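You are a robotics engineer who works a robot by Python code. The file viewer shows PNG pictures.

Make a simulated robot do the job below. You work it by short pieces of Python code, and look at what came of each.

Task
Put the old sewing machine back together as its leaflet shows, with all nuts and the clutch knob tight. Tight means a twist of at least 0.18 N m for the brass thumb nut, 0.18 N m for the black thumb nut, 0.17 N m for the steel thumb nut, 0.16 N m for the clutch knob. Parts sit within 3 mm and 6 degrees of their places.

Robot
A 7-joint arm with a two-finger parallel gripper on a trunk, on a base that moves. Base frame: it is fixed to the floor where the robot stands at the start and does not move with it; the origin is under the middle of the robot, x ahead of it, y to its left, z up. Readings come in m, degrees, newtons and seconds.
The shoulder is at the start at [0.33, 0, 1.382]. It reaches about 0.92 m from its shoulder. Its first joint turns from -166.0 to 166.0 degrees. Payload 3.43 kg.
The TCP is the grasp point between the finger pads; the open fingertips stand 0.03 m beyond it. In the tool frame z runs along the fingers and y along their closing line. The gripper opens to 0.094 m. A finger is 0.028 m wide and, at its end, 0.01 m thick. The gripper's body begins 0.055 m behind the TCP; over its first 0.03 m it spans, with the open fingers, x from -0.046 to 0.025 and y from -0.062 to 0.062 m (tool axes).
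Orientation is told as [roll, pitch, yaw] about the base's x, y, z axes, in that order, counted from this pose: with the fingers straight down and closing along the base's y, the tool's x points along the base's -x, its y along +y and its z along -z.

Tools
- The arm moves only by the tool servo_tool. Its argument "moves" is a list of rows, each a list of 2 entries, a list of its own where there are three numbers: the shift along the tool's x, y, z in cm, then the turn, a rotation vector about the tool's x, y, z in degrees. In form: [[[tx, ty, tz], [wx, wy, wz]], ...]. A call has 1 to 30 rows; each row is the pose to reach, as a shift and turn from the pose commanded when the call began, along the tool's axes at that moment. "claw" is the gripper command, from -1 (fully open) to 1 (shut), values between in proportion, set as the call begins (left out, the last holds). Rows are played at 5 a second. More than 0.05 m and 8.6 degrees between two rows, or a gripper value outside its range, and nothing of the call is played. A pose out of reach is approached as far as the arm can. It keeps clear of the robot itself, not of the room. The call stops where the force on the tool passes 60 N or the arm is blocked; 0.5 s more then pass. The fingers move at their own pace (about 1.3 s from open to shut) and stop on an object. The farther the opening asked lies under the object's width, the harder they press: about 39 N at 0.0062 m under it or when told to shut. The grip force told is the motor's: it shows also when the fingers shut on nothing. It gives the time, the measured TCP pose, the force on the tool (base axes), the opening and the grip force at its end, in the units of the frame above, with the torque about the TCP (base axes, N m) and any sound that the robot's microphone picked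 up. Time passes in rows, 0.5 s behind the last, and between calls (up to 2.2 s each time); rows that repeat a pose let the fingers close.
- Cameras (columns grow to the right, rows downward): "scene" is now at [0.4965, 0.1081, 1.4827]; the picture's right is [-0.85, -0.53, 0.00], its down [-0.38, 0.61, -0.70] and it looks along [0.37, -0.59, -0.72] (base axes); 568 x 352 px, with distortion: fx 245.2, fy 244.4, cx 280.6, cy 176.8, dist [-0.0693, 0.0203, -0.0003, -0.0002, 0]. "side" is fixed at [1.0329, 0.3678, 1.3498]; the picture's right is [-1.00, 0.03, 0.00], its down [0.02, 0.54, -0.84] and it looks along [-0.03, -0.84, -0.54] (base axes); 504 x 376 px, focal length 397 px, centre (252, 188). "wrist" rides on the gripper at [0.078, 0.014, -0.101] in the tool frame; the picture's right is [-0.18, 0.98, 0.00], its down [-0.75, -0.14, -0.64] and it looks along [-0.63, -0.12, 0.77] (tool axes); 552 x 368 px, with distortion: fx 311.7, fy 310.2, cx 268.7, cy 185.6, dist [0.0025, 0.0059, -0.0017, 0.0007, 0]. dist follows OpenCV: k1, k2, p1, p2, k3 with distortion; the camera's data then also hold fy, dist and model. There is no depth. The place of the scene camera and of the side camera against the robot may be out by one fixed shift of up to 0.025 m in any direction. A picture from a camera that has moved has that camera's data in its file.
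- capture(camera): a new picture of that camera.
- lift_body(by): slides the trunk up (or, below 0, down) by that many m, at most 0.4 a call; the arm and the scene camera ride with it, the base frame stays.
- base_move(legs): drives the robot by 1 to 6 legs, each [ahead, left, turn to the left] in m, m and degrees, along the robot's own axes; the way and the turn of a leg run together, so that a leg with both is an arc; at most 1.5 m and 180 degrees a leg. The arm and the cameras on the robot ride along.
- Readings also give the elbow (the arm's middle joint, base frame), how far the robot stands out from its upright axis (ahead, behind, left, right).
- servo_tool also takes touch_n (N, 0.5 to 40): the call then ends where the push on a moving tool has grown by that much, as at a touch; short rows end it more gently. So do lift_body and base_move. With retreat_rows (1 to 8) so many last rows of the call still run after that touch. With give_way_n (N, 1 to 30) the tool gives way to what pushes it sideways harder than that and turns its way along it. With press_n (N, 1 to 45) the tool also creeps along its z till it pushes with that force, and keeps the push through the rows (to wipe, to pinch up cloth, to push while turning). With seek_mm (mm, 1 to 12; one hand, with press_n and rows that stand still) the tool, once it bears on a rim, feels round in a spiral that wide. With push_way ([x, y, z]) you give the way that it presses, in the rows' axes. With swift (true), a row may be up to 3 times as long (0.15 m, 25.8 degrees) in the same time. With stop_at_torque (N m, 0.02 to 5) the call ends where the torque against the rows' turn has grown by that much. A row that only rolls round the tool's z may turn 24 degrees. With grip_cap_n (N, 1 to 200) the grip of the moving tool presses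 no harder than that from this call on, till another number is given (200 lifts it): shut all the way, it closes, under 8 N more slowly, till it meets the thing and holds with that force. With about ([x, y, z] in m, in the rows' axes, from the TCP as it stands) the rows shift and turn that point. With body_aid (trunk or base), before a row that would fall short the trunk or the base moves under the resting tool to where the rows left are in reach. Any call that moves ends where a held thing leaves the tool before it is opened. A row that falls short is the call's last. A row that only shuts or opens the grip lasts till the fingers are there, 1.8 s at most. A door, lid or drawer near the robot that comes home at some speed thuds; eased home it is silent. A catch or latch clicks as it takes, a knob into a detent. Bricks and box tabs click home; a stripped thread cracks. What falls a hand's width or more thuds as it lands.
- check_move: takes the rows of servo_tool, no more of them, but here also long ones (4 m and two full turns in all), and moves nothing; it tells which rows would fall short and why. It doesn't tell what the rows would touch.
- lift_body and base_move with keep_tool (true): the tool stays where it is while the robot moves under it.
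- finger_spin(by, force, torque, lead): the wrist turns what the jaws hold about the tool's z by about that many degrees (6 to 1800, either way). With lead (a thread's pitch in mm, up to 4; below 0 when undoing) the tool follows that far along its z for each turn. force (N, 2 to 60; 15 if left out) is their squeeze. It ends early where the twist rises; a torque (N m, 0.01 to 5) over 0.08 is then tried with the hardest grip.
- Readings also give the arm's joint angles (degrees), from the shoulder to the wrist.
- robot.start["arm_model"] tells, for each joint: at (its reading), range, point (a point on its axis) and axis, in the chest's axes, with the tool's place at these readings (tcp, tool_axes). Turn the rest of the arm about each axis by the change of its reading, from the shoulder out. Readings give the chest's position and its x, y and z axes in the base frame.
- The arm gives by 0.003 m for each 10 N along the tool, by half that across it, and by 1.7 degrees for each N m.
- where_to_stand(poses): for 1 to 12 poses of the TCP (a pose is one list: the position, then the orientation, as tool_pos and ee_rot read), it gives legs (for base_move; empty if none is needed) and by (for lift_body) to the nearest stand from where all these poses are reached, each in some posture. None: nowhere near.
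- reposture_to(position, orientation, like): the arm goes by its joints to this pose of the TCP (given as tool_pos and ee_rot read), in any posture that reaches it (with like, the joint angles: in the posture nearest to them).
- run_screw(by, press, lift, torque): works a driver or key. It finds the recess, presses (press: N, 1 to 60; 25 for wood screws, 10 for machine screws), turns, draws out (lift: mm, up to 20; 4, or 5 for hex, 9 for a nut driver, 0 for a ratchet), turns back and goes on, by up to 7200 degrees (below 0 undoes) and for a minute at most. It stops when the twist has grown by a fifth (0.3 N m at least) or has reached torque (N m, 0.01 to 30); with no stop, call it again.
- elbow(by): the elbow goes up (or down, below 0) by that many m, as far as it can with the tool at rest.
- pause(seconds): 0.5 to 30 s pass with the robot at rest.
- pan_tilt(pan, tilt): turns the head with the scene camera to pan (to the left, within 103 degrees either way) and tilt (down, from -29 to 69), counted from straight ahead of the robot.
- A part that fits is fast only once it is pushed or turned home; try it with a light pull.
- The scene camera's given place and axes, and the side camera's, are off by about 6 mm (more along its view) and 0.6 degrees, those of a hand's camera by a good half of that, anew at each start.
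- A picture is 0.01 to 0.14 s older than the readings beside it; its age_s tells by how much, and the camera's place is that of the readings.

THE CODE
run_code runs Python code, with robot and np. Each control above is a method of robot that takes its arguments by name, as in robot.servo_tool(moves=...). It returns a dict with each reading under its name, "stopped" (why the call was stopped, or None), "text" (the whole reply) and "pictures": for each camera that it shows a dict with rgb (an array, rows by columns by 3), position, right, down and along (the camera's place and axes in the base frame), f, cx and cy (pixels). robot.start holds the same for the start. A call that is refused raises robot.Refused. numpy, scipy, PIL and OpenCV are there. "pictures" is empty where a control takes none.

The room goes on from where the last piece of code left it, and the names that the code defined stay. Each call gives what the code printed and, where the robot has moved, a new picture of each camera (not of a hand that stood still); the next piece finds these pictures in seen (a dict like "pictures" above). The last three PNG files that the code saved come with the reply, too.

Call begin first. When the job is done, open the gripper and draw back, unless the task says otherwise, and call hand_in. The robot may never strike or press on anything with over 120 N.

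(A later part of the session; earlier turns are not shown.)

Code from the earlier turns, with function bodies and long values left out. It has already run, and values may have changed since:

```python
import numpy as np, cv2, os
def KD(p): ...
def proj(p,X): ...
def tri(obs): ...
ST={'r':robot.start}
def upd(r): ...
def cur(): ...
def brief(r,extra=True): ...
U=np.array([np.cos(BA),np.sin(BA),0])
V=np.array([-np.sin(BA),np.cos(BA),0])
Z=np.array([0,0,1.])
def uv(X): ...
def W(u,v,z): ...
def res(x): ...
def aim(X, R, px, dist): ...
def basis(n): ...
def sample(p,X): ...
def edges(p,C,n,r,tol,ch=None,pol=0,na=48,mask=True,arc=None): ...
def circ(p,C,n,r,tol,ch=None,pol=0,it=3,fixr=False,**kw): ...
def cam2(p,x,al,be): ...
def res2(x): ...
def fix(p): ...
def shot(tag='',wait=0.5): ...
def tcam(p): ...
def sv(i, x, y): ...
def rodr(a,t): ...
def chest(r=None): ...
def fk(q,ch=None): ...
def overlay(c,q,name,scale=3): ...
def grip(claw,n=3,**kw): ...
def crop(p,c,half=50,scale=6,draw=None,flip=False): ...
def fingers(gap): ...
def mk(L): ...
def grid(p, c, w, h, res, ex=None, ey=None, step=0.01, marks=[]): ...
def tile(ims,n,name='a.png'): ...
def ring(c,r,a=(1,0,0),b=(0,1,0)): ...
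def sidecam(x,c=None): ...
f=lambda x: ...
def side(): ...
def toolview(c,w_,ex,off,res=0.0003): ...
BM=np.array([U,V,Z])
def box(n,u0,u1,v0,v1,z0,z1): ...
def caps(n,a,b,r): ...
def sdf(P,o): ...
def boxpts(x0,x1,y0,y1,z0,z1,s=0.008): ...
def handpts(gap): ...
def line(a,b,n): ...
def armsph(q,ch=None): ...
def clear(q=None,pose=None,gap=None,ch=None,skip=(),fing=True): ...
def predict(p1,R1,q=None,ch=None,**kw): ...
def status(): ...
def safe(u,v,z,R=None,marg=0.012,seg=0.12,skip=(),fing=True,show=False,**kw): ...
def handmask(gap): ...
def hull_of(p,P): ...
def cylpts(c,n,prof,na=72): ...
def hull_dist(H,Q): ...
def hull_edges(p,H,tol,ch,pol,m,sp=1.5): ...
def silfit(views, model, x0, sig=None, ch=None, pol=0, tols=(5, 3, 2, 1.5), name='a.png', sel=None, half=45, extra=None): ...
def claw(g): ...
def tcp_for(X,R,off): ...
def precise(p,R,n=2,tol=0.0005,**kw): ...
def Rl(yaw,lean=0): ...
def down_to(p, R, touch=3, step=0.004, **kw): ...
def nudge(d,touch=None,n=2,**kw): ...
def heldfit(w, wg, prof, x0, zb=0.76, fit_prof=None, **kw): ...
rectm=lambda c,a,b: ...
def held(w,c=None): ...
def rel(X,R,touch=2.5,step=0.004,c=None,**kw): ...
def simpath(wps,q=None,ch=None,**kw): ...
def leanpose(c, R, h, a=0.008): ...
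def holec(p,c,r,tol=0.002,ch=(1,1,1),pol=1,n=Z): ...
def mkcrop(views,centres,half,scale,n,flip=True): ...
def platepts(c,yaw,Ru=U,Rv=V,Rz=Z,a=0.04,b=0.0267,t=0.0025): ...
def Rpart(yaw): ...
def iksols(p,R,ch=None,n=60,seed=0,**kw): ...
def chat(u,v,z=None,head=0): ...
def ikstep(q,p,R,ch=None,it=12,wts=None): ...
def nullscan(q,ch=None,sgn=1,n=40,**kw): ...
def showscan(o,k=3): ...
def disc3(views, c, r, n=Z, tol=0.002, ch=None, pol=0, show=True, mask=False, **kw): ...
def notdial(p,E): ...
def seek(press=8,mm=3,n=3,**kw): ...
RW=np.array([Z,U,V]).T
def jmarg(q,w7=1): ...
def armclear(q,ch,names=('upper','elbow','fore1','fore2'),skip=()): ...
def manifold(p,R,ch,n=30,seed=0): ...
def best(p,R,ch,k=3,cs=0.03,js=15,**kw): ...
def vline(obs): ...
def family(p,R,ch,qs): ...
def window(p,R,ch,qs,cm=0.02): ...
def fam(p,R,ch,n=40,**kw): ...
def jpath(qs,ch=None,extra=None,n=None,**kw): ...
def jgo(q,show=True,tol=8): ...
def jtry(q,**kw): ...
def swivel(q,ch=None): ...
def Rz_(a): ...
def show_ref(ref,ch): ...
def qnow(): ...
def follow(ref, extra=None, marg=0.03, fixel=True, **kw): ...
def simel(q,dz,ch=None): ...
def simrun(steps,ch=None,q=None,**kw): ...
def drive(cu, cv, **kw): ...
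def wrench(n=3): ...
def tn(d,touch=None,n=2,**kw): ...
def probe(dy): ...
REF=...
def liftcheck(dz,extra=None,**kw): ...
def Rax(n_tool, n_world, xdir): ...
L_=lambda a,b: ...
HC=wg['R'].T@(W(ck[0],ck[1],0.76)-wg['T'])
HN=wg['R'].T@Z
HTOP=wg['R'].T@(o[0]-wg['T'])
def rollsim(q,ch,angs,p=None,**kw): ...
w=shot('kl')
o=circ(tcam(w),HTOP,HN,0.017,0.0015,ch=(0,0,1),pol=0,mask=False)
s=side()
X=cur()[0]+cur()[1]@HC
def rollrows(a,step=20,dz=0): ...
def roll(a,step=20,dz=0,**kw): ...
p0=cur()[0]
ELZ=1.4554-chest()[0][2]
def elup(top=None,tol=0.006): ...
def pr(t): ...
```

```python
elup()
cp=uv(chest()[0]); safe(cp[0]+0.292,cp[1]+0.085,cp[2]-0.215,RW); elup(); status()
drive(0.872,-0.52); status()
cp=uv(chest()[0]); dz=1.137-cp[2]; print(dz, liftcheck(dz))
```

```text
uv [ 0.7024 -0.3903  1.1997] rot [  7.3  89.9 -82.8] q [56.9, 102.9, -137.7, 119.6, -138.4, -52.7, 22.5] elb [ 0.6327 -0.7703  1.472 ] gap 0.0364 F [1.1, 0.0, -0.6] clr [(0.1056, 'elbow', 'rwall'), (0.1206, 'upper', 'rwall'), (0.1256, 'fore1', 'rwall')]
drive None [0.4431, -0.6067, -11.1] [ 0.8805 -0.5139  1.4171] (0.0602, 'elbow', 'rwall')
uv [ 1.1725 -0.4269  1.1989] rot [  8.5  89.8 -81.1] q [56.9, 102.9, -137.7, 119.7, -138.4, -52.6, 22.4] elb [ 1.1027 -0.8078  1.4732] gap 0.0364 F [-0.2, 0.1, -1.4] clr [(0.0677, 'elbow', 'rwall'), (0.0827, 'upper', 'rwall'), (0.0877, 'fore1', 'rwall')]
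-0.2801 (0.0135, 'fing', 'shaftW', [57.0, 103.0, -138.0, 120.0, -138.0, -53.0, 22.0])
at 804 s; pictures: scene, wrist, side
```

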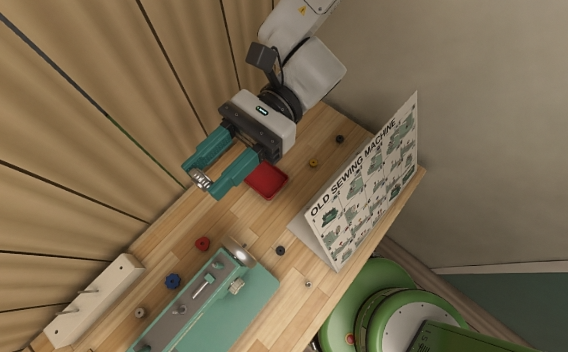

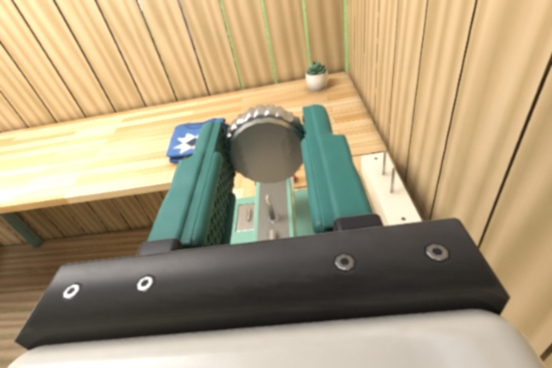

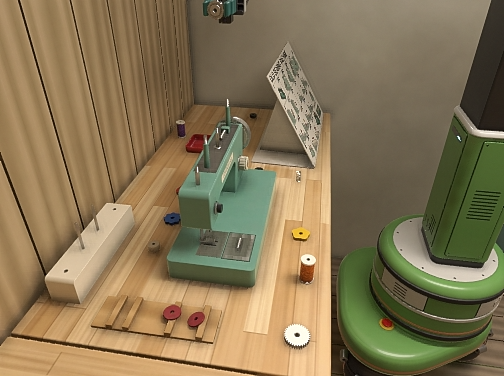

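```python
safe(1.172,-0.44,1.199,RW); elup()
print(liftcheck(-0.28))
r=upd(robot.lift_body(by=-0.18,touch_n=6)); print(r['stopped']); status()
cp=uv(chest()[0]); dz=1.137-cp[2]; lc=liftcheck(dz); print(dz,lc)
if lc[0]>0.02:
    r=upd(robot.lift_body(by=float(dz),touch_n=6)); print(r['stopped']); status()
print(uv(chest()[0]))
```

```text
(0.0253, 'fing', 'shaftW', [58.0, 104.0, -138.0, 119.0, -139.0, -55.0, 23.0])
None
uv [ 1.1717 -0.4393  1.024 ] rot [  3.3  89.8 -87. ] q [58.2, 103.8, -138.5, 119.5, -139.1, -54.2, 22.8] elb [ 1.0959 -0.8125  1.3022] gap 0.0364 F [-0.1, -0.6, -0.9] clr [(0.0466, 'body', 'leaflet'), (0.0533, 'wrist', 'leaflet'), (0.061, 'neck', 'leaflet')]
-0.10270000000000001 (0.025, 'fing', 'shaftW', [58.0, 104.0, -138.0, 120.0, -139.0, -54.0, 23.0])
None
uv [ 1.1717 -0.4404  0.9193] rot [  4.2  89.7 -86. ] q [58.3, 104.3, -138.3, 119.8, -138.8, -54.3, 22.9] elb [ 1.0921 -0.8111  1.1998] gap 0.0364 F [0.6, 0.3, -1.6] clr [(0.0263, 'fing', 'shaftW'), (0.0541, 'body', 'gus0'), (0.0636, 'elbow', 'rwall')]
[ 0.8816 -0.5137  1.1342]
at 824 s; pictures: scene, wrist, side
```

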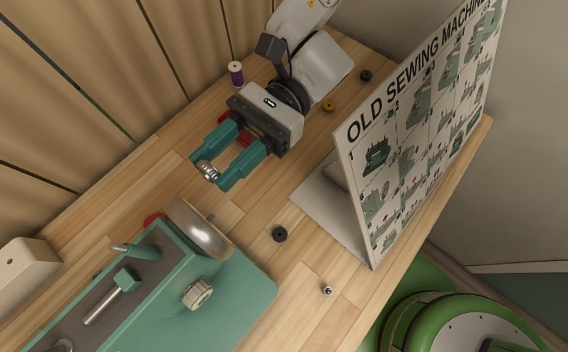

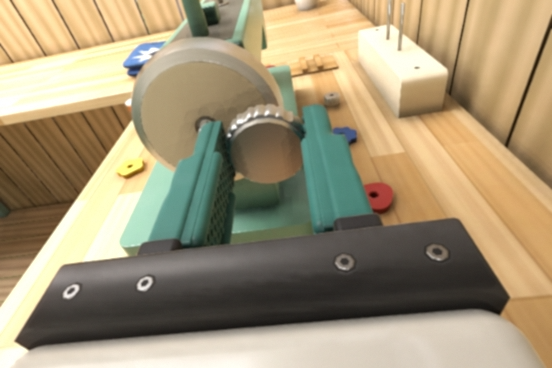

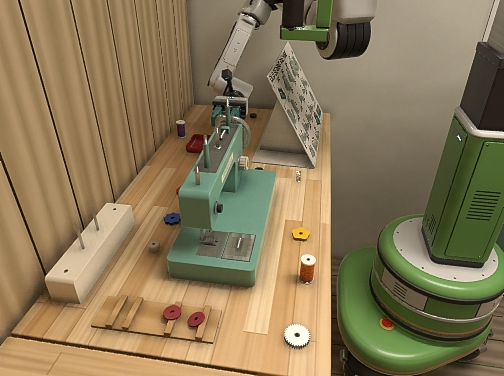

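```python
safe(1.16,-0.432,0.89,RW); elup(); t1=shot('t1')
safe(1.136,-0.428,0.892,RW,marg=0.008); elup(); t2=shot('t2'); status()
ax=np.array([W(1.1328,v,0.9118) for v in (-0.365,-0.383)])
def tipring(c,r=0.0032): return np.array([W(*a) for a in ring(c,r,(1,0,0),(0,0,1))])
tile([crop(p,proj(p,ax[1]),40,8,[(ax,(255,0,0)),(tipring((1.1328,-0.383,0.9118)),(0,0,255))]) for p in (t1,t2)],2)
```

```text
uv [ 1.1359 -0.4286  0.8905] rot [-88.4  89.6 181.8] q [55.2, 101.3, -145.0, 121.6, -136.2, -53.9, 13.6] elb [ 1.1114 -0.8058  1.178 ] gap 0.0364 F [-0.7, 0.8, -1.4] clr [(0.0187, 'fing', 'shaftW'), (0.0281, 'neck', 'gus0'), (0.0311, 'body', 'gus0')]
at 828 s; pictures: scene, wrist, side, a.png
```

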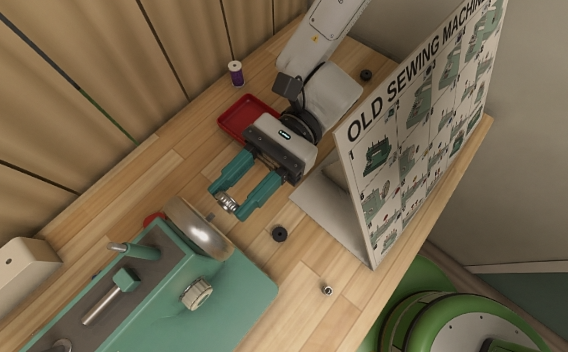

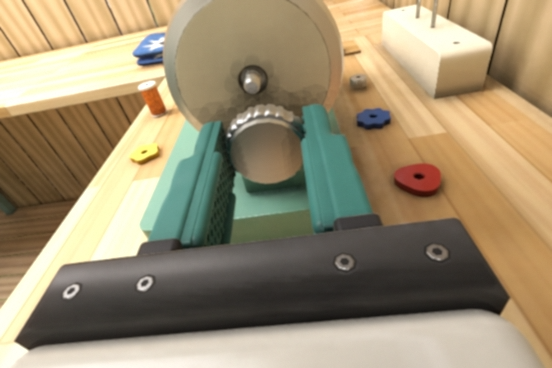

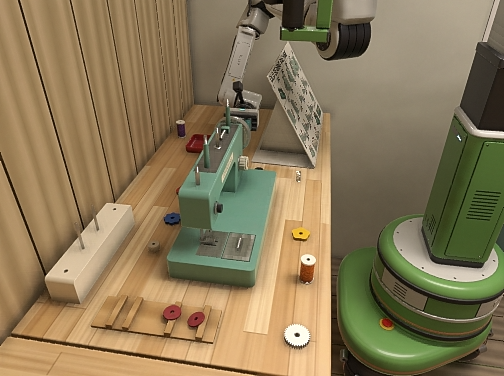

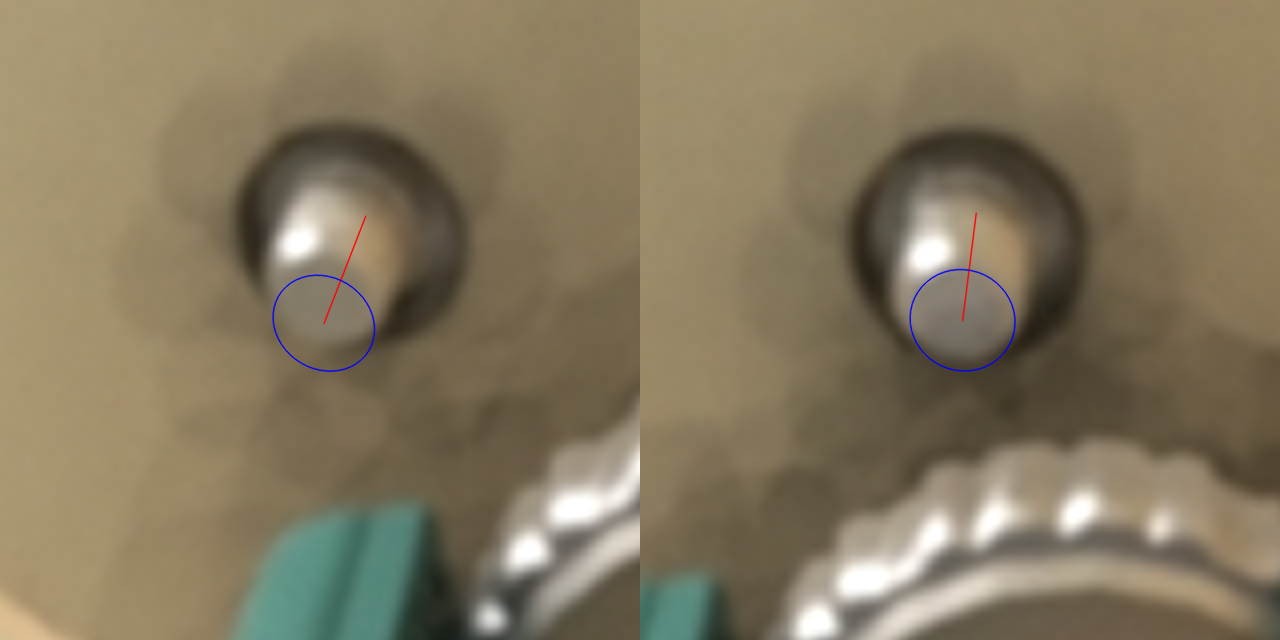

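```python
safe(1.145,-0.435,0.915,RW); status()
safe(1.145,-0.435,0.95,RW); status()
r=roll(90); status(); t3=shot('t3')
tile([crop(p,proj(p,ax[1]),40,8,[(ax,(255,0,0)),(tipring((1.1328,-0.383,0.9118)),(0,0,255))]) for p in (t3,)],1)
```

```text
uv [ 1.1448 -0.4346  0.916 ] rot [ 69.7  89.6 -20.6] q [58.6, 103.6, -140.9, 123.2, -137.9, -52.9, 17.7] elb [ 1.093  -0.8151  1.1963] gap 0.0364 F [0.4, 0.4, -1.0] clr [(0.0193, 'fing', 'shaftW'), (0.0346, 'body', 'gus0'), (0.0421, 'neck', 'gus0')]
uv [ 1.146  -0.4341  0.9514] rot [100.9  90.   11.1] q [61.9, 107.6, -135.5, 126.8, -138.4, -52.1, 22.8] elb [ 1.0748 -0.8202  1.2184] gap 0.0364 F [0.0, 0.2, -1.1] clr [(0.0299, 'fing', 'shaftW'), (0.0402, 'body', 'leaflet'), (0.0532, 'neck', 'gus0')]
uv [ 1.1457 -0.4338  0.9511] rot [-90.1   0.2 180.3] q [62.3, 107.1, -135.1, 126.8, -138.9, -51.6, 113.3] elb [ 1.0746 -0.825   1.2157] gap 0.0364 F [0.2, 0.1, -1.2] clr [(0.0205, 'fing', 'shaftW'), (0.0496, 'body', 'leaflet'), (0.0529, 'elbow', 'rwall')]
at 831 s; pictures: scene, wrist, side, a.png
```

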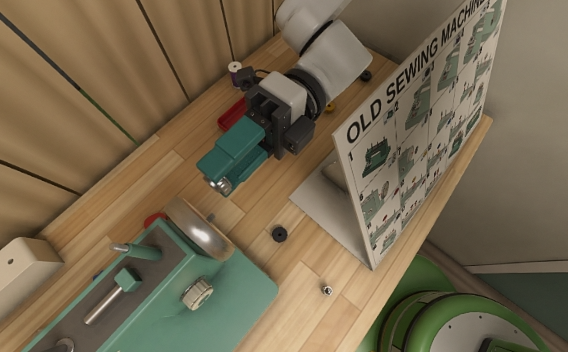

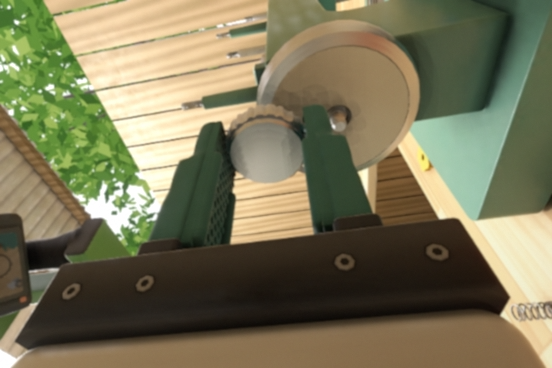

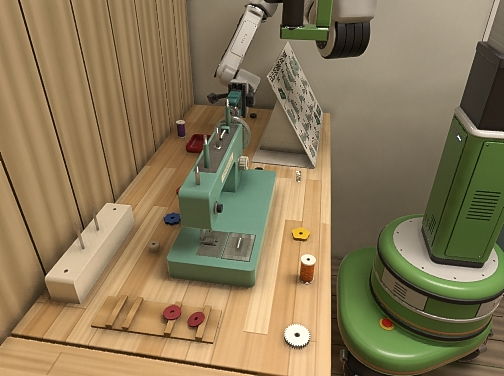

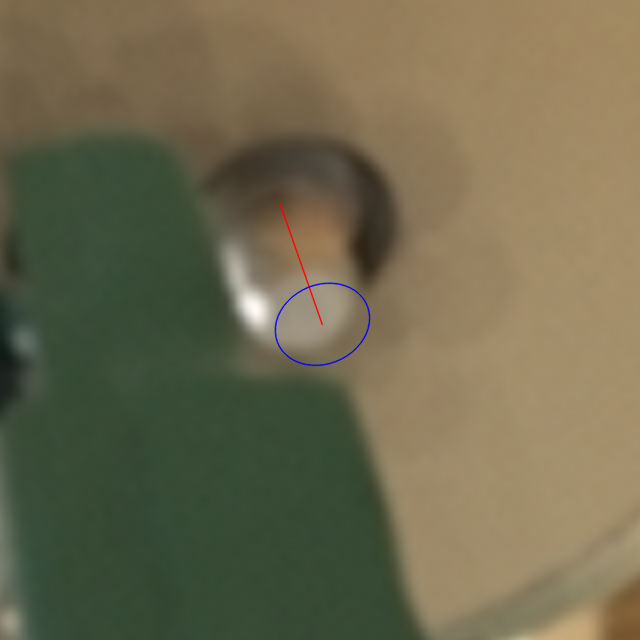

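```python
vs_=[t1,t2,t3]; cs=[proj(p,ax[1]) for p in vs_]
f_=mkcrop(vs_,cs,40,8,3,flip=False)
res_=tri([f_(0,322,303),f_(1,962,312),f_(2,1280+308,308)]); print(res_)
X=res_[0] if isinstance(res_,tuple) else res_; print(uv(X))
cH,rH=disc3(vs_[:2],(1.1326,-0.370,0.9115),0.007,n=V,tol=0.0015,ch=(1,1,1),pol=1)
cW,rW=disc3(vs_,(1.1326,-0.370,0.9115),0.042,n=V,tol=0.002,mask=False)
tile([crop(p,c,40,6,[(np.array([X,X+V*0.015]),(255,0,0)),(tipring(uv(X)),(0,0,255)),(tipring(cH,rH),(0,255,0))]) for p,c in zip(vs_,cs)],3)
```

```text
(array([ 1.0386, -0.5911,  0.9121]), array([0.5838, 1.1504, 0.7063]))
[ 1.1327 -0.3809  0.9121]
disc [ 1.1323 -0.3694  0.9112] 0.0079 med 0.22
disc [ 1.1335 -0.374   0.9125] 0.0397 med 0.39
at 831 s; pictures: a.png
```

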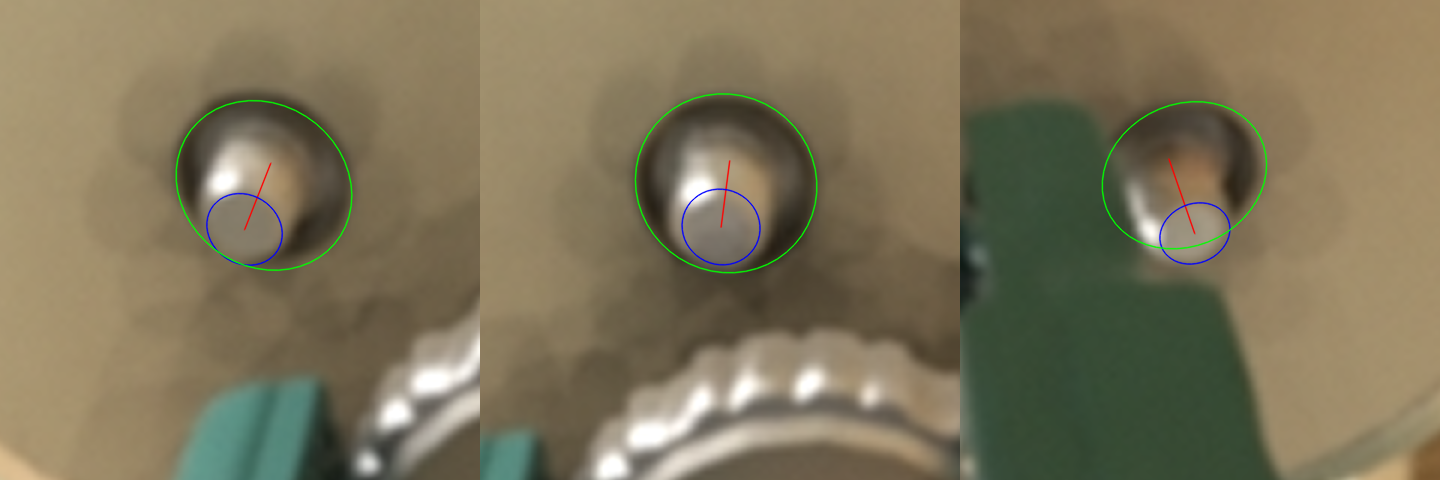

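```python
TIP=W(1.1327,-0.381,0.9121)
def elq(q3=-139.5):
    # raise the elbow till joint 3 reads about q3
    d=qnow()[2]-q3
    if d>1.2: return upd(robot.elbow(by=float(min(0.03,d*0.0038))))
for i in range(3):
    roll(-30); print(qnow(),armclear(qnow(),None)); 
    d=qnow()[2]+135.5
    if d>1: upd(robot.elbow(by=float(d*0.0038)))
RK=Rax(np.array([0,0,-1.]),-V,Z); print(BM@RK)
P=tcp_for(TIP-V*0.012,RK,HC); safe(*uv(P),RK,marg=0.006,fing=False); elq(); w=shot('a'); print(held(w)); status()
r=rel(TIP-V*0.004,RK); w=shot('a'); print(held(w), BM@(w['R']@HN)); status()
o=circ(tcam(w),HTOP,HN,0.017,0.0015,ch=(0,0,1),pol=0,mask=False); print(o)
```

```text
[  67.8  103.3 -128.6  128.3 -146.6  -46.7   91.7] (0.0332, 'elbow', 'rwall')
[  67.8  103.  -128.8  128.  -147.   -46.8   61.9] (0.0325, 'elbow', 'rwall')
[  68.3  102.7 -128.2  128.4 -147.4  -46.1   32.7] (0.0309, 'elbow', 'rwall')
[[ 0.  1. -0.]
 [ 0. -0.  1.]
 [ 1.  0.  0.]]
[ 1.1337 -0.3949  0.9129]
uv [ 1.1329 -0.4283  0.9125] rot [131.   89.8  41.2] q [60.4, 101.0, -139.6, 124.6, -140.5, -50.0, 18.5] elb [ 1.0841 -0.8217  1.1807] gap 0.0364 F [0.5, 0.4, -1.3] clr [(0.0197, 'fing', 'shaftW'), (0.0317, 'neck', 'gus0'), (0.0329, 'body', 'gus0')]
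[ 1.1345 -0.3851  0.9108] [ 0.0002 -1.     -0.0005]
uv [ 1.1345 -0.4186  0.9113] rot [128.4  89.7  38.6] q [59.6, 100.0, -139.2, 124.8, -139.9, -48.5, 17.8] elb [ 1.0896 -0.8176  1.1744] gap 0.0364 F [-0.3, 0.5, -0.8] clr [(0.0127, 'fing', 'shaftW'), (0.0314, 'neck', 'gus0'), (0.0365, 'wrist', 'gus0')]
(array([-0.0014,  0.0004,  0.0165]), np.float64(0.017452150759865063), np.float64(0.1888190178953124), 48)
at 839 s; pictures: scene, wrist, side
```

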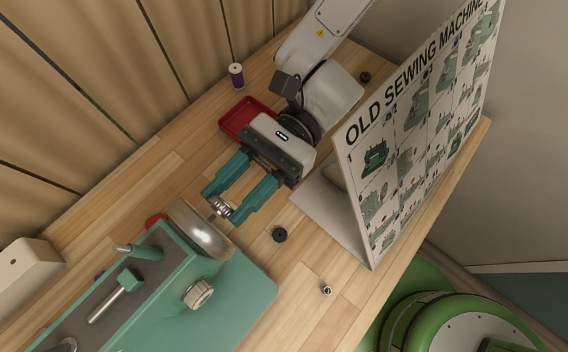

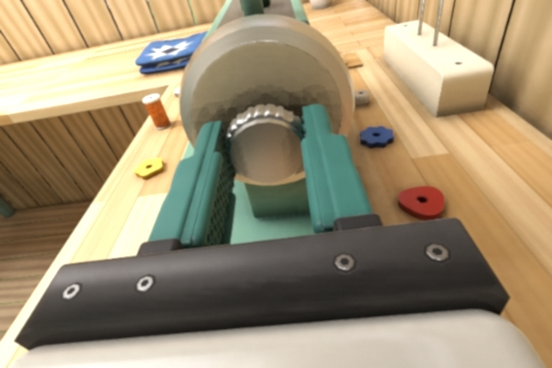

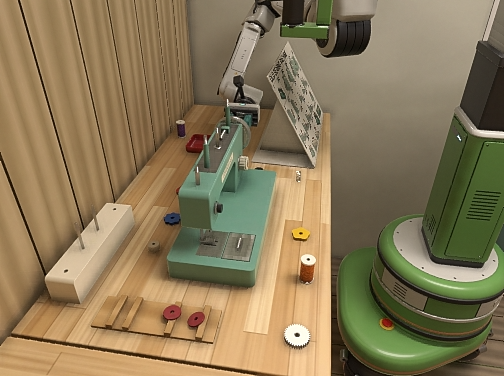

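```python
nudge((-0.0014,0.001,0.0008),touch=2.5); w=shot('a'); print(held(w))
F0,M0=wrench(2); print(F0,M0)
r=tn((0,0,0.008),touch=2.5,n=9); brief(r); w=shot('a'); print(held(w)); F,M=wrench(2); print(BM@(F-F0),BM@(M-M0))
```

```text
[ 1.1314 -0.3841  0.9107]
[ 0.08 -0.35 -0.95] [-0.015 -0.01   0.01 ]
t 842.5 pos [1.0301, -0.6245, 0.9106] rot [131.3, 89.7, 30.4] F [-0.4, 0.2, -0.5] M [-0.04, -0.01, 0.03] gap 0.0364 grip 27.2 stop stopped in row 4: the force on the tool changed by as much as was asked; the commanded pose now lies on the row's line, as far along as the tool got
   q [59.6, 99.7, -139.1, 125.3, -139.6, -47.9, 17.3] elbow [0.9154, -1.0133, 1.1746]
   | joints allow a turn about the tool's z of: [160.0, -210.0]
   | stopped in row 4: the force on the tool changed by as much as was asked; the commanded pose now lies on the row's line, as far along as the tool got
[ 1.1314 -0.3812  0.9103]
[ 0.0191  0.1107 -0.185 ] [-0.0098 -0.0019 -0.005 ]
at 844 s; pictures: scene, wrist, side
```

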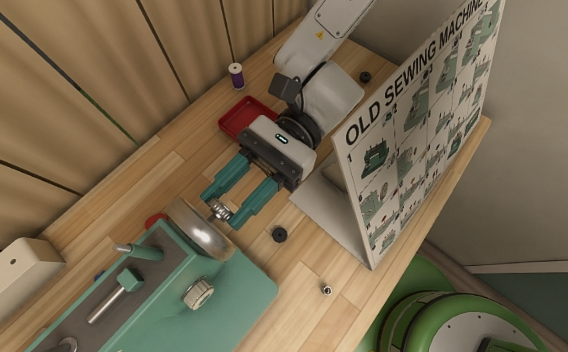

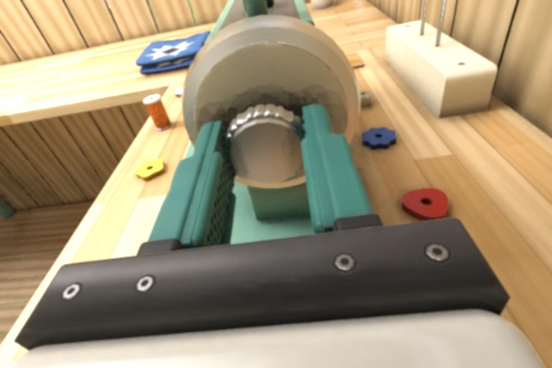

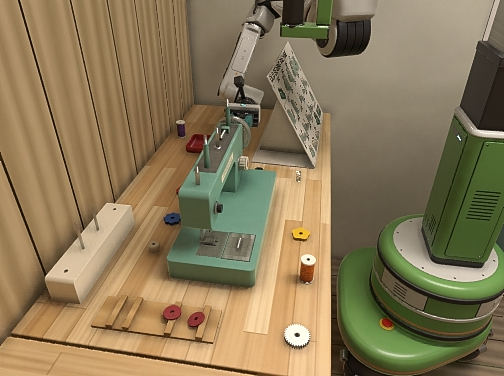

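```python
nudge((0.0011,-0.0005,0.0016)); w=shot('a'); print(held(w))
r=tn((0,0,0.005),touch=3,n=7); print(r['stopped']); w=shot('a'); print(held(w)); F,M=wrench(2); print(BM@(F-F0),BM@(M-M0)); status()
```

```text
[ 1.132  -0.3812  0.9118]
None
[ 1.1328 -0.3779  0.9133]
[-0.2708  0.1865 -0.235 ] [-0.0402 -0.0028 -0.02  ]
uv [ 1.1321 -0.4113  0.913 ] rot [129.   89.8  39.2] q [59.2, 99.7, -138.6, 125.5, -139.0, -47.3, 17.3] elb [ 1.0924 -0.8191  1.1729] gap 0.0364 F [-0.3, 1.2, -0.8] clr [(0.0111, 'fing', 'wheel'), (0.0308, 'neck', 'gus0'), (0.0324, 'wrist', 'gus0')]
at 848 s; pictures: scene, wrist, side
```

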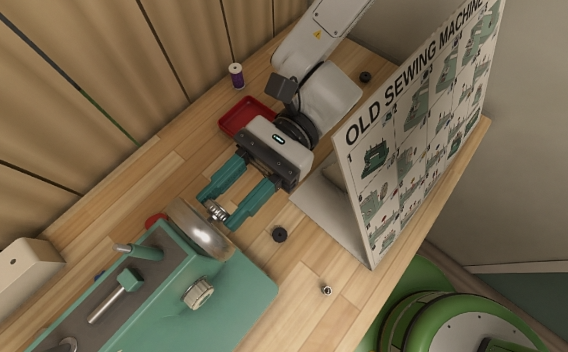

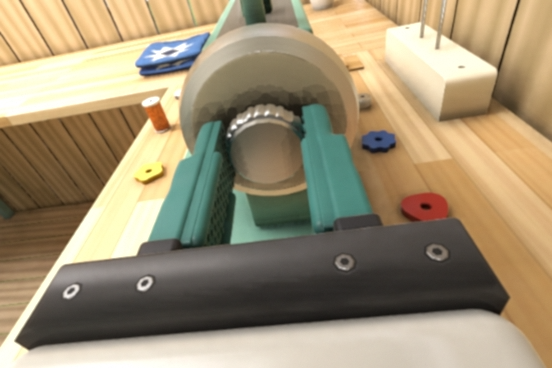

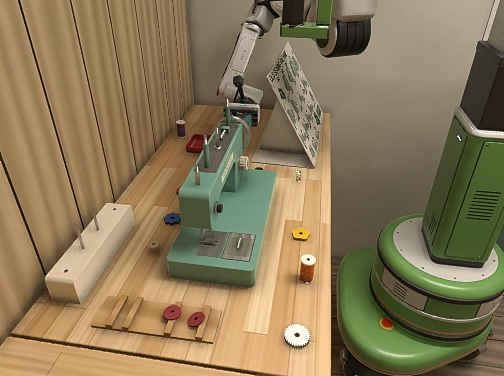

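```python
r=tn((-0.0004,0,0.006),touch=3,n=8); print(r['stopped']); w=shot('a'); print(held(w)); F,M=wrench(2); print(BM@(F-F0),BM@(M-M0)); status()
```

```text
stopped in row 3: the force on the tool changed by as much as was asked; the commanded pose now lies on the row's line, as far along as the tool got
[ 1.133  -0.3742  0.9123]
[ 1.6685  2.3589 -2.44  ] [-0.0773  0.0307 -0.045 ]
uv [ 1.133  -0.4071  0.9124] rot [104.8  89.9  14.9] q [59.0, 99.5, -138.4, 125.6, -138.7, -46.8, 17.1] elb [ 1.0927 -0.8189  1.1692] gap 0.0364 F [3.1, 2.2, -4.0] clr [(0.0071, 'fing', 'wheel'), (0.0311, 'neck', 'gus0'), (0.0313, 'wrist', 'gus0')]
at 851 s; pictures: scene, wrist, side
```

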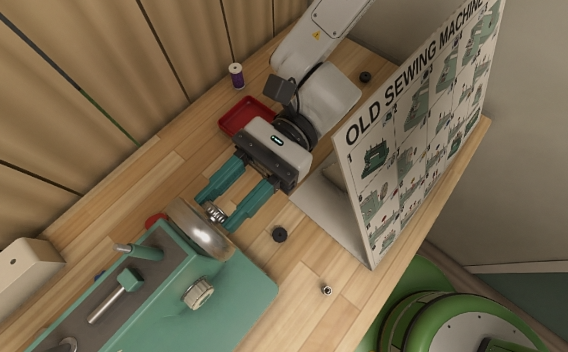

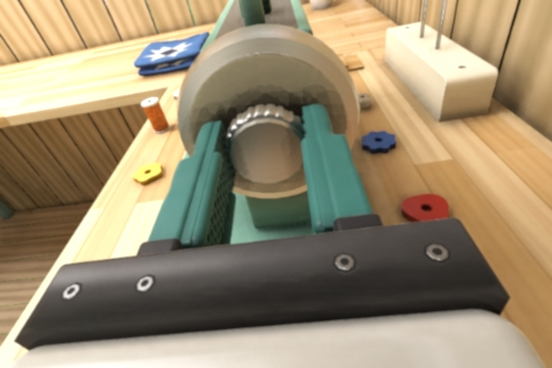

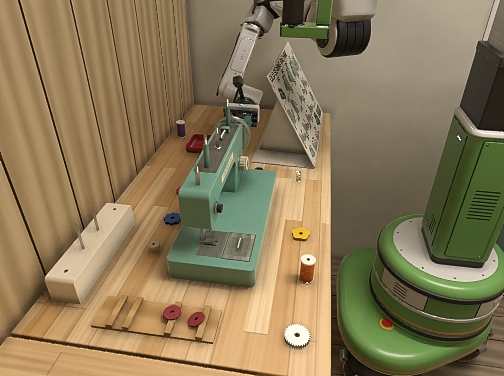

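```python
def tw(n=2):
    F,M=wrench(n); R=cur()[1]; return np.round(BM@(F-F0),1), round(float((M-M0)@R[:,2]),3), np.round(BM@(M-M0),2)
r=roll(120,step=12,dz=0.0004,stop_at_torque=0.2); brief(r); print(tw()); w=shot('a'); print(held(w)); status()
```

```text
t 853.1 pos [1.0339, -0.6181, 0.9111] rot [-89.8, -30.0, 168.5] F [5.4, 2.2, -3.9] M [-0.08, 0.02, -0.09] gap 0.0364 grip 27.3 stop None
   q [55.3, 102.1, -142.3, 125.3, -133.0, -50.0, 131.9] elbow [0.9385, -1.0021, 1.1848]
   | joints allow a turn about the tool's z of: [40.0, -330.0]
(array([ 5.7,  2.4, -2.1]), 0.001, array([-0.15,  0.  , -0.01]))
[ 1.1331 -0.3743  0.9107]
uv [ 1.1333 -0.4083  0.911 ] rot [-89.8 -30.2 179.5] q [55.3, 102.0, -142.3, 125.3, -133.0, -50.1, 131.9] elb [ 1.1133 -0.8034  1.1848] gap 0.0364 F [6.0, 0.7, -3.7] clr [(0.0081, 'fing', 'wheel'), (0.0293, 'neck', 'gus0'), (0.0296, 'wrist', 'gus0')]
at 855 s; pictures: scene, wrist, side
```

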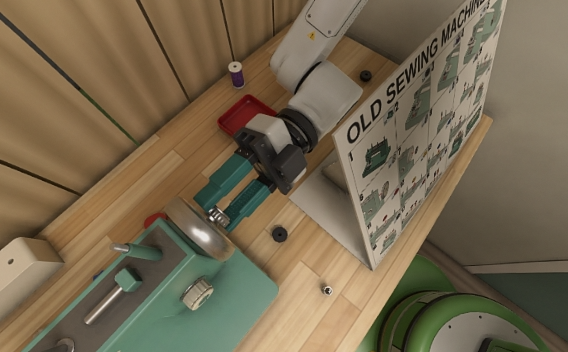

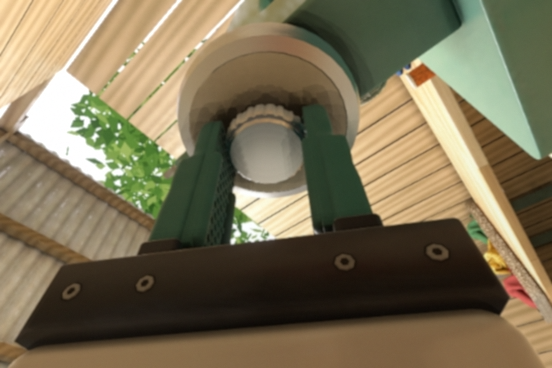

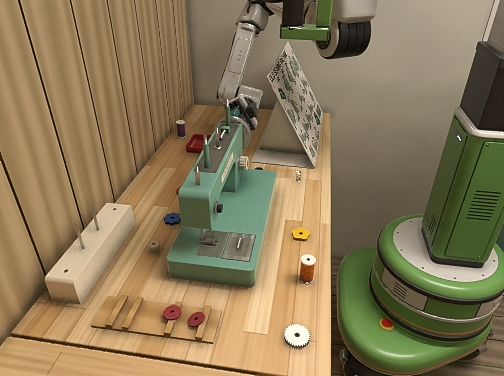

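```python
r=tn((0,0,-0.002),n=3); print(tw(), uv(cur()[0]))
r=tn((0,0,0.002),n=3); print(tw(), uv(cur()[0]))
```

```text
(array([ 4.8,  7.5, -2.1]), -0.009, array([-0.15, -0.01, -0.09])) [ 1.1333 -0.4083  0.911 ]
(array([ 4.7,  3.2, -4.6]), 0.003, array([-0.09,  0.  , -0.08])) [ 1.1332 -0.4083  0.911 ]
at 858 s; pictures: scene, wrist, side
```

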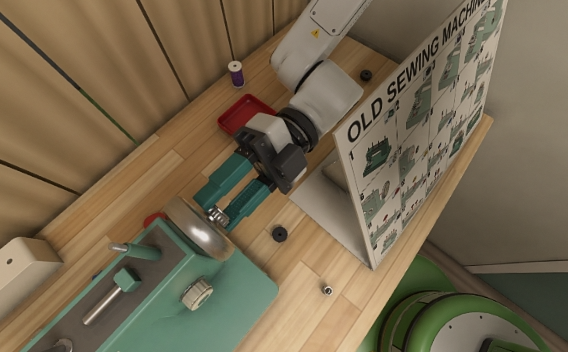

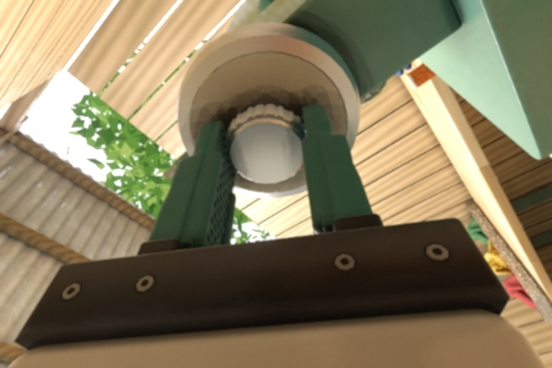

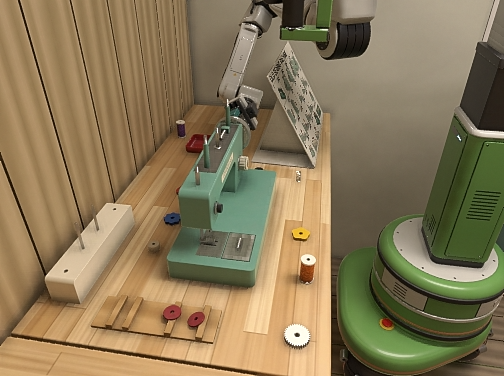

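```python
nudge((0.0007,0.0008,-0.0004))
def rollnow():
    R=cur()[1]; return np.degrees(np.arctan2(R[:,0]@U,R[:,0]@Z))
TOT=120
def kback(to=0):
    grip(claw(0.05),n=3)
    elq(-141)
    a=rollnow()-to; n=int(np.ceil(a/31))
    cl=9
    for i in range(n):
        r=roll(-a/n); c=armclear(qnow(),None); cl=min(cl,c[0])
        if r['stopped'] or c[0]<0.012: status(); raise RuntimeError(str(c))
        elq(-141 if i<n-1 else -138.5)
    return cl
def kstroke(tq=0.2,dz=0.0004,ang=120):
    global TOT
    cl=kback()
    p=uv(cur()[0]); r=grip(1,n=4,grip_cap_n=35); F,tz,M=tw(1)
    d=np.array([F[0],0,F[2]])*0.00012
    if np.linalg.norm(d)>0.0004: nudge(d)
    a0=rollnow(); r=roll(ang,step=12,dz=dz,stop_at_torque=tq); st=r['stopped']; F2,tz2,M2=tw(1); TOT+=rollnow()-a0
    print('p',p,'cl',cl,'F',F,'->',F2,'tz',tz,tz2,'turn',round(rollnow()-a0),'tot',round(TOT),'gap',r['finger_gap'],'q3',qnow()[2],st)
    return st
for i in range(3):
    if kstroke(): break
w=shot('a'); o=circ(tcam(w),HTOP,HN,0.017,0.0015,ch=(0,0,1),pol=0,mask=False); print(o); status()
```

```text
p [ 1.1325 -0.4072  0.9126] cl 0.0216 F [-1.2  0.7  2.8] -> [2.  2.1 1.4] tz 0.013 -0.032 turn 120 tot 240 gap 0.0387 q3 -140.6 None
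p [ 1.1318 -0.4067  0.9136] cl 0.0231 F [3.7 0.7 1.2] -> [ 1.  -1.5 -1.2] tz 0.04 0.031 turn 120 tot 361 gap 0.0388 q3 -141.2 None
p [ 1.1336 -0.4072  0.9122] cl 0.0235 F [2.1 2.9 0.7] -> [ 1.6 -2.1  1.4] tz -0.028 0.027 turn 120 tot 481 gap 0.0365 q3 -143.0 None
(array([-0.    ,  0.0003,  0.0165]), np.float64(0.01693254478446472), np.float64(0.16859988514524815), 48)
uv [ 1.1329 -0.4064  0.9115] rot [-89.8 -30.1 179.7] q [55.1, 98.6, -143.0, 123.0, -135.3, -49.3, 132.1] elb [ 1.1108 -0.8056  1.1815] gap 0.0365 F [1.7, -2.6, 0.0] clr [(0.0063, 'fing', 'wheel'), (0.0286, 'neck', 'gus0'), (0.0288, 'wrist', 'gus0')]
at 900 s; pictures: scene, wrist, side
```

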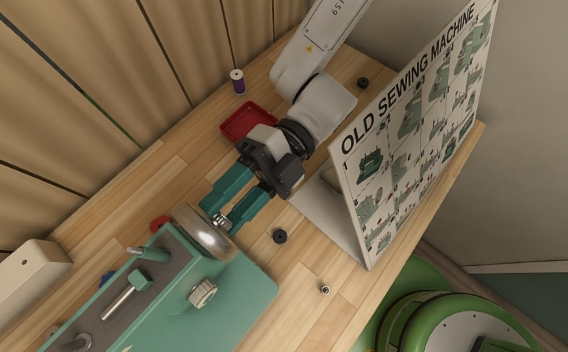

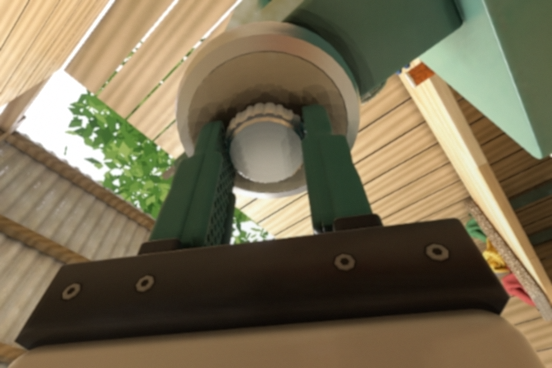

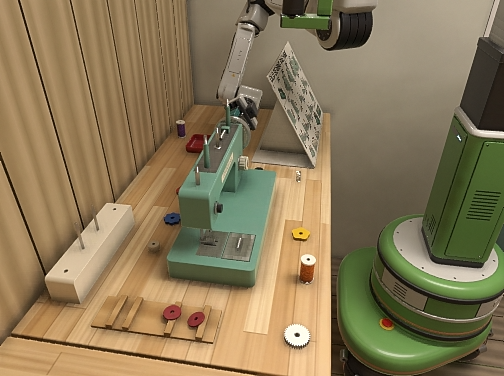

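```python
for i in range(8):
    dz=0.0004 if uv(cur()[0])[1]<-0.4035 else 0.0
    if kstroke(dz=dz): break
w=shot('a'); o=circ(tcam(w),HTOP,HN,0.017,0.0015,ch=(0,0,1),pol=0,mask=False); print(o); status(); print(uv(chest()[0]))
```

```text
p [ 1.133  -0.4058  0.9114] cl 0.0227 F [-0.9  0.7  2.5] -> [ 0.8 -2.1 -1.3] tz -0.019 0.035 turn 120 tot 601 gap 0.0388 q3 -144.3 None
uv [ 1.1324 -0.4056  0.913 ] rot [-90.6  60.  179.6] q [66.2, 88.6, -133.3, 123.7, -155.6, -40.3, 59.8] elb [ 1.0555 -0.8402  1.1428] gap 0.0498 F [0.6, -0.2, 0.4] clr [(0.0054, 'fing', 'wheel'), (0.0081, 'fore1', 'leaflet'), (0.0191, 'fore2', 'leaflet')]
Traceback (most recent call last):
  File "code152", line 3, in <module>
    if kstroke(dz=dz): break
       ~~~~~~~^^^^^^^
  File "code151", line 17, in kstroke
    cl=kback()
  File "code151", line 12, in kback
    if r['stopped'] or c[0]<0.012: status(); raise RuntimeError(str(c))
                                             ^^^^^^^^^^^^^^^^^^^^^^^^^^
RuntimeError: (0.0081, 'fore1', 'leaflet')
at 918 s; pictures: scene, wrist, side
```

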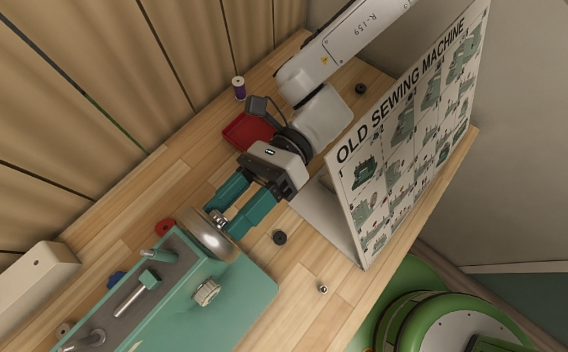

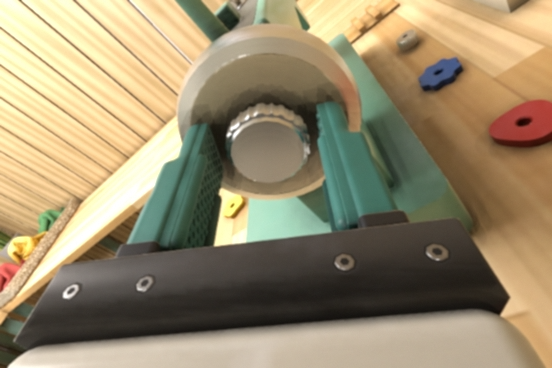

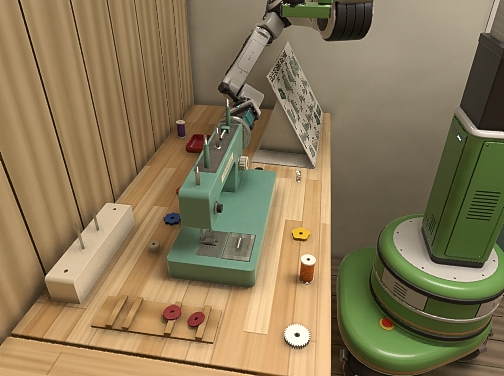

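```python
print(uv(chest()[0]))
r=upd(robot.elbow(by=0.03)); print(r['text'][-200:]); status(); print(uv(chest()[0]))
# how the arm would go if the trunk sank under the resting tool
cp,cR=chest(); T,R=fk(qnow())[:2]; q=qnow()
for dz in (-0.01,-0.02,-0.03,-0.04):
    ch=(cp+Z*dz,cR); q,e=ikstep(q,T,R,ch); print(dz,np.round(q),armclear(q,ch),uv(fk(q,ch)[2][3]))
```

```text
[ 0.8809 -0.514   1.1777]
1.1]
stands out: [0.693, 0.45, 0.328, 0.392]
chest position: [0.7661, -0.6727, 1.1893]
chest axes: [[0.9822, -0.1877, -0.0001], [0.1877, 0.9822, 0.0], [0.0001, 0.0, 1.0]]
head pan, tilt: [-49.9, 67.9]
uv [ 1.1309 -0.4051  0.9128] rot [-90.5  59.9 179.6] q [59.8, 90.9, -139.7, 120.2, -145.9, -45.1, 49.3] elb [ 1.0915 -0.8221  1.1659] gap 0.0498 F [-0.9, 0.5, 0.2] clr [(0.0049, 'fing', 'wheel'), (0.0291, 'wrist', 'gus0'), (0.0297, 'neck', 'gus0')]
[ 0.8809 -0.5132  1.1893]
-0.01 [  60.   92. -139.  121. -145.  -45.   50.] (0.0345, 'fore1', 'leaflet') [ 1.0887 -0.8223  1.1654]
-0.02 [  60.   93. -138.  123. -144.  -45.   50.] (0.0337, 'fore1', 'leaflet') [ 1.0875 -0.8234  1.1642]
-0.03 [  61.   95. -138.  124. -144.  -44.   50.] (0.0329, 'fore1', 'leaflet') [ 1.0861 -0.8244  1.1631]
-0.04 [  61.   96. -137.  125. -143.  -44.   50.] (0.0321, 'fore1', 'leaflet') [ 1.0846 -0.8251  1.162 ]
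at 919 s; pictures: scene, wrist, side
```

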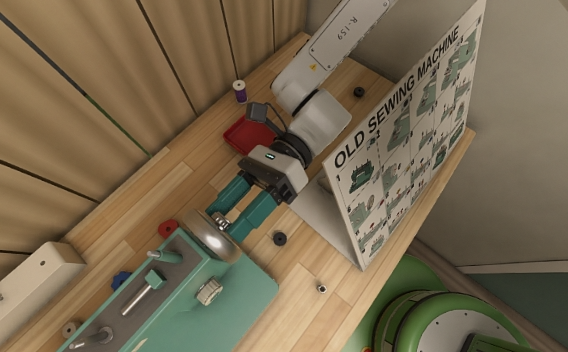

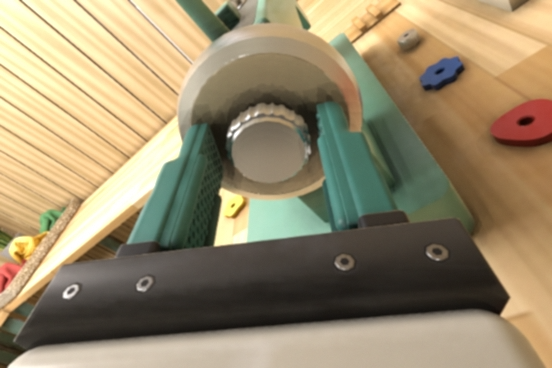

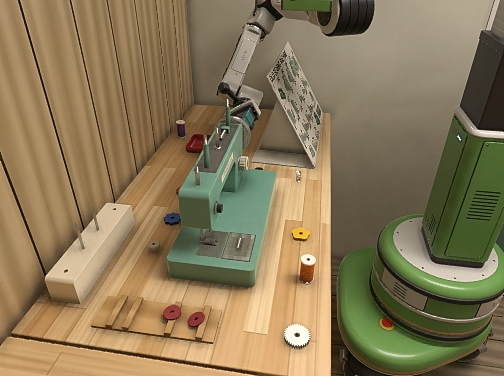

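```python
grip(claw(0.064),n=3)
for i in range(3):
    r=upd(robot.lift_body(by=-0.02,keep_tool=True,touch_n=6)); print(r['stopped'],uv(chest()[0]),armclear(qnow(),None)); status()
    if armclear(qnow(),None)[0]<0.022: break
```

```text
None [ 0.8797 -0.5143  1.1707] (0.0324, 'fore1', 'leaflet')
uv [ 1.1325 -0.4051  0.9131] rot [-90.4  59.7 179.7] q [60.6, 93.2, -138.0, 122.6, -144.9, -44.5, 50.2] elb [ 1.0869 -0.8234  1.1628] gap 0.0638 F [0.3, 0.4, 0.2] clr [(0.0049, 'fing', 'wheel'), (0.0291, 'wrist', 'gus0'), (0.0293, 'neck', 'gus0')]
None [ 0.8812 -0.5146  1.1668] (0.034, 'fore1', 'leaflet')
uv [ 1.1324 -0.4051  0.913 ] rot [-90.5  59.7 179.7] q [60.4, 93.8, -138.1, 122.9, -144.2, -44.7, 49.8] elb [ 1.0872 -0.8237  1.1641] gap 0.0638 F [-0.8, -0.7, 0.3] clr [(0.0049, 'fing', 'wheel'), (0.0302, 'neck', 'gus0'), (0.0302, 'wrist', 'gus0')]
None [ 0.8816 -0.5134  1.1504] (0.0339, 'fore1', 'leaflet')
uv [ 1.1325 -0.405   0.913 ] rot [-90.6  59.7 179.6] q [60.8, 96.1, -136.8, 124.9, -142.8, -44.5, 50.3] elb [ 1.0832 -0.823   1.1619] gap 0.0638 F [-0.2, -0.4, -0.1] clr [(0.0047, 'fing', 'wheel'), (0.0302, 'wrist', 'gus0'), (0.031, 'neck', 'gus0')]
at 926 s; pictures: scene, wrist, side
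```

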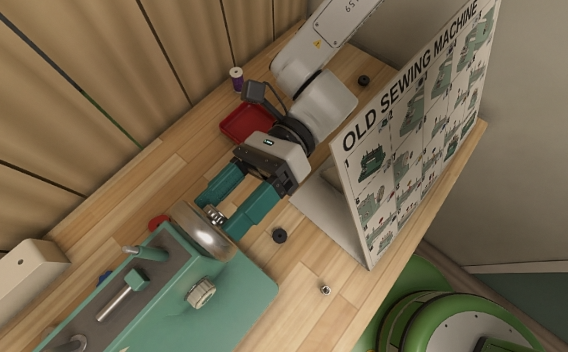

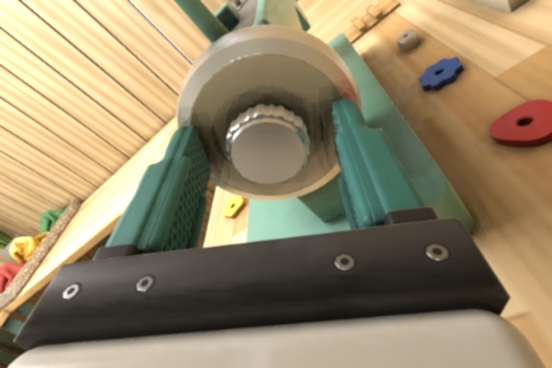

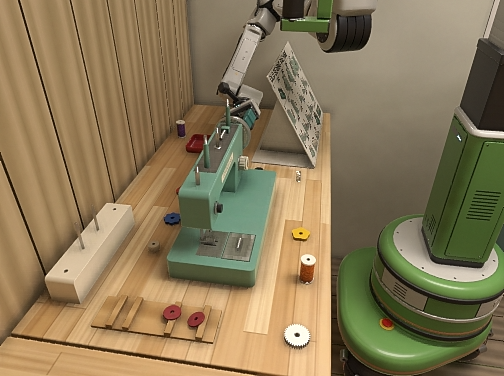

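```python
def fcl(): return armclear(qnow(),None)[0]
def elc(want=0.048):
    for k in range(2):
        d=want-fcl()
        if d>0.003 and qnow()[2]>-143: upd(robot.elbow(by=float(min(0.03,d*1.1))))
def kback(to=0):
    grip(claw(0.052),n=3)
    for k in range(3):
        z=chest()[0][2]
        if z>1.138:
            r=upd(robot.lift_body(by=float(max(-0.03,1.125-z)),keep_tool=True,touch_n=6))
            if r['stopped']: brief(r); raise RuntimeError('lift')
    a=rollnow()-to; n=int(np.ceil(a/31)); cl=9
    for i in range(n):
        elc()
        if fcl()<0.04: status(); raise RuntimeError('elbow low')
        r=roll(-a/n); cl=min(cl,fcl())
        if r['stopped'] or cl<0.012: status(); raise RuntimeError(str(cl))
    elc(0.036)
    return cl
for i in range(6):
    dz=0.0004 if uv(cur()[0])[1]<-0.4035 else 0.0
    if kstroke(dz=dz): break
w=shot('a'); o=circ(tcam(w),HTOP,HN,0.017,0.0015,ch=(0,0,1),pol=0,mask=False); print(o); status(); print(uv(chest()[0]))
```

```text
p [ 1.1327 -0.4053  0.9132] cl 0.0222 F [-1.  -0.   0.8] -> [ 0.7 -1.7 -0.9] tz 0.023 0.035 turn 120 tot 721 gap 0.0388 q3 -139.5 None
p [ 1.1312 -0.4049  0.914 ] cl 0.0249 F [-0.9  0.8  2.5] -> [1.9 1.4 0.4] tz 0.022 0.039 turn 120 tot 841 gap 0.0368 q3 -140.7 None
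p [ 1.1322 -0.4063  0.9123] cl 0.0205 F [-1.   0.8  1.1] -> [-0.3 -0.3  0.9] tz -0.017 0.023 turn 120 tot 961 gap 0.0388 q3 -139.6 None
p [ 1.1336 -0.4053  0.9122] cl 0.0251 F [-1.3  0.5  0.8] -> [-1.3  0.5  1.2] tz 0.028 0.127 turn 120 tot 1081 gap 0.0366 q3 -138.5 None
p [ 1.132  -0.4054  0.9124] cl 0.022 F [-0.1  0.2  2.4] -> [-1.2  0.1  0.8] tz -0.003 0.001 turn 8 tot 1089 gap 0.0382 q3 -136.8 stopped in row 3: the torque grew by the amount asked; the commanded pose is now the measured one
(array([-0.0005,  0.0003,  0.0165]), np.float64(0.016793370541870214), np.float64(0.09821207565914492), 48)
uv [ 1.1327 -0.4056  0.912 ] rot [-91.9  82.2 178.2] q [58.9, 102.6, -136.8, 127.9, -136.0, -47.0, 25.1] elb [ 1.0954 -0.8139  1.1704] gap 0.0379 F [-0.7, -0.7, 0.5] clr [(0.0055, 'fing', 'wheel'), (0.0299, 'wrist', 'gus0'), (0.0308, 'neck', 'gus0')]
[ 0.8811 -0.5145  1.1156]
at 990 s; pictures: scene, wrist, side
```

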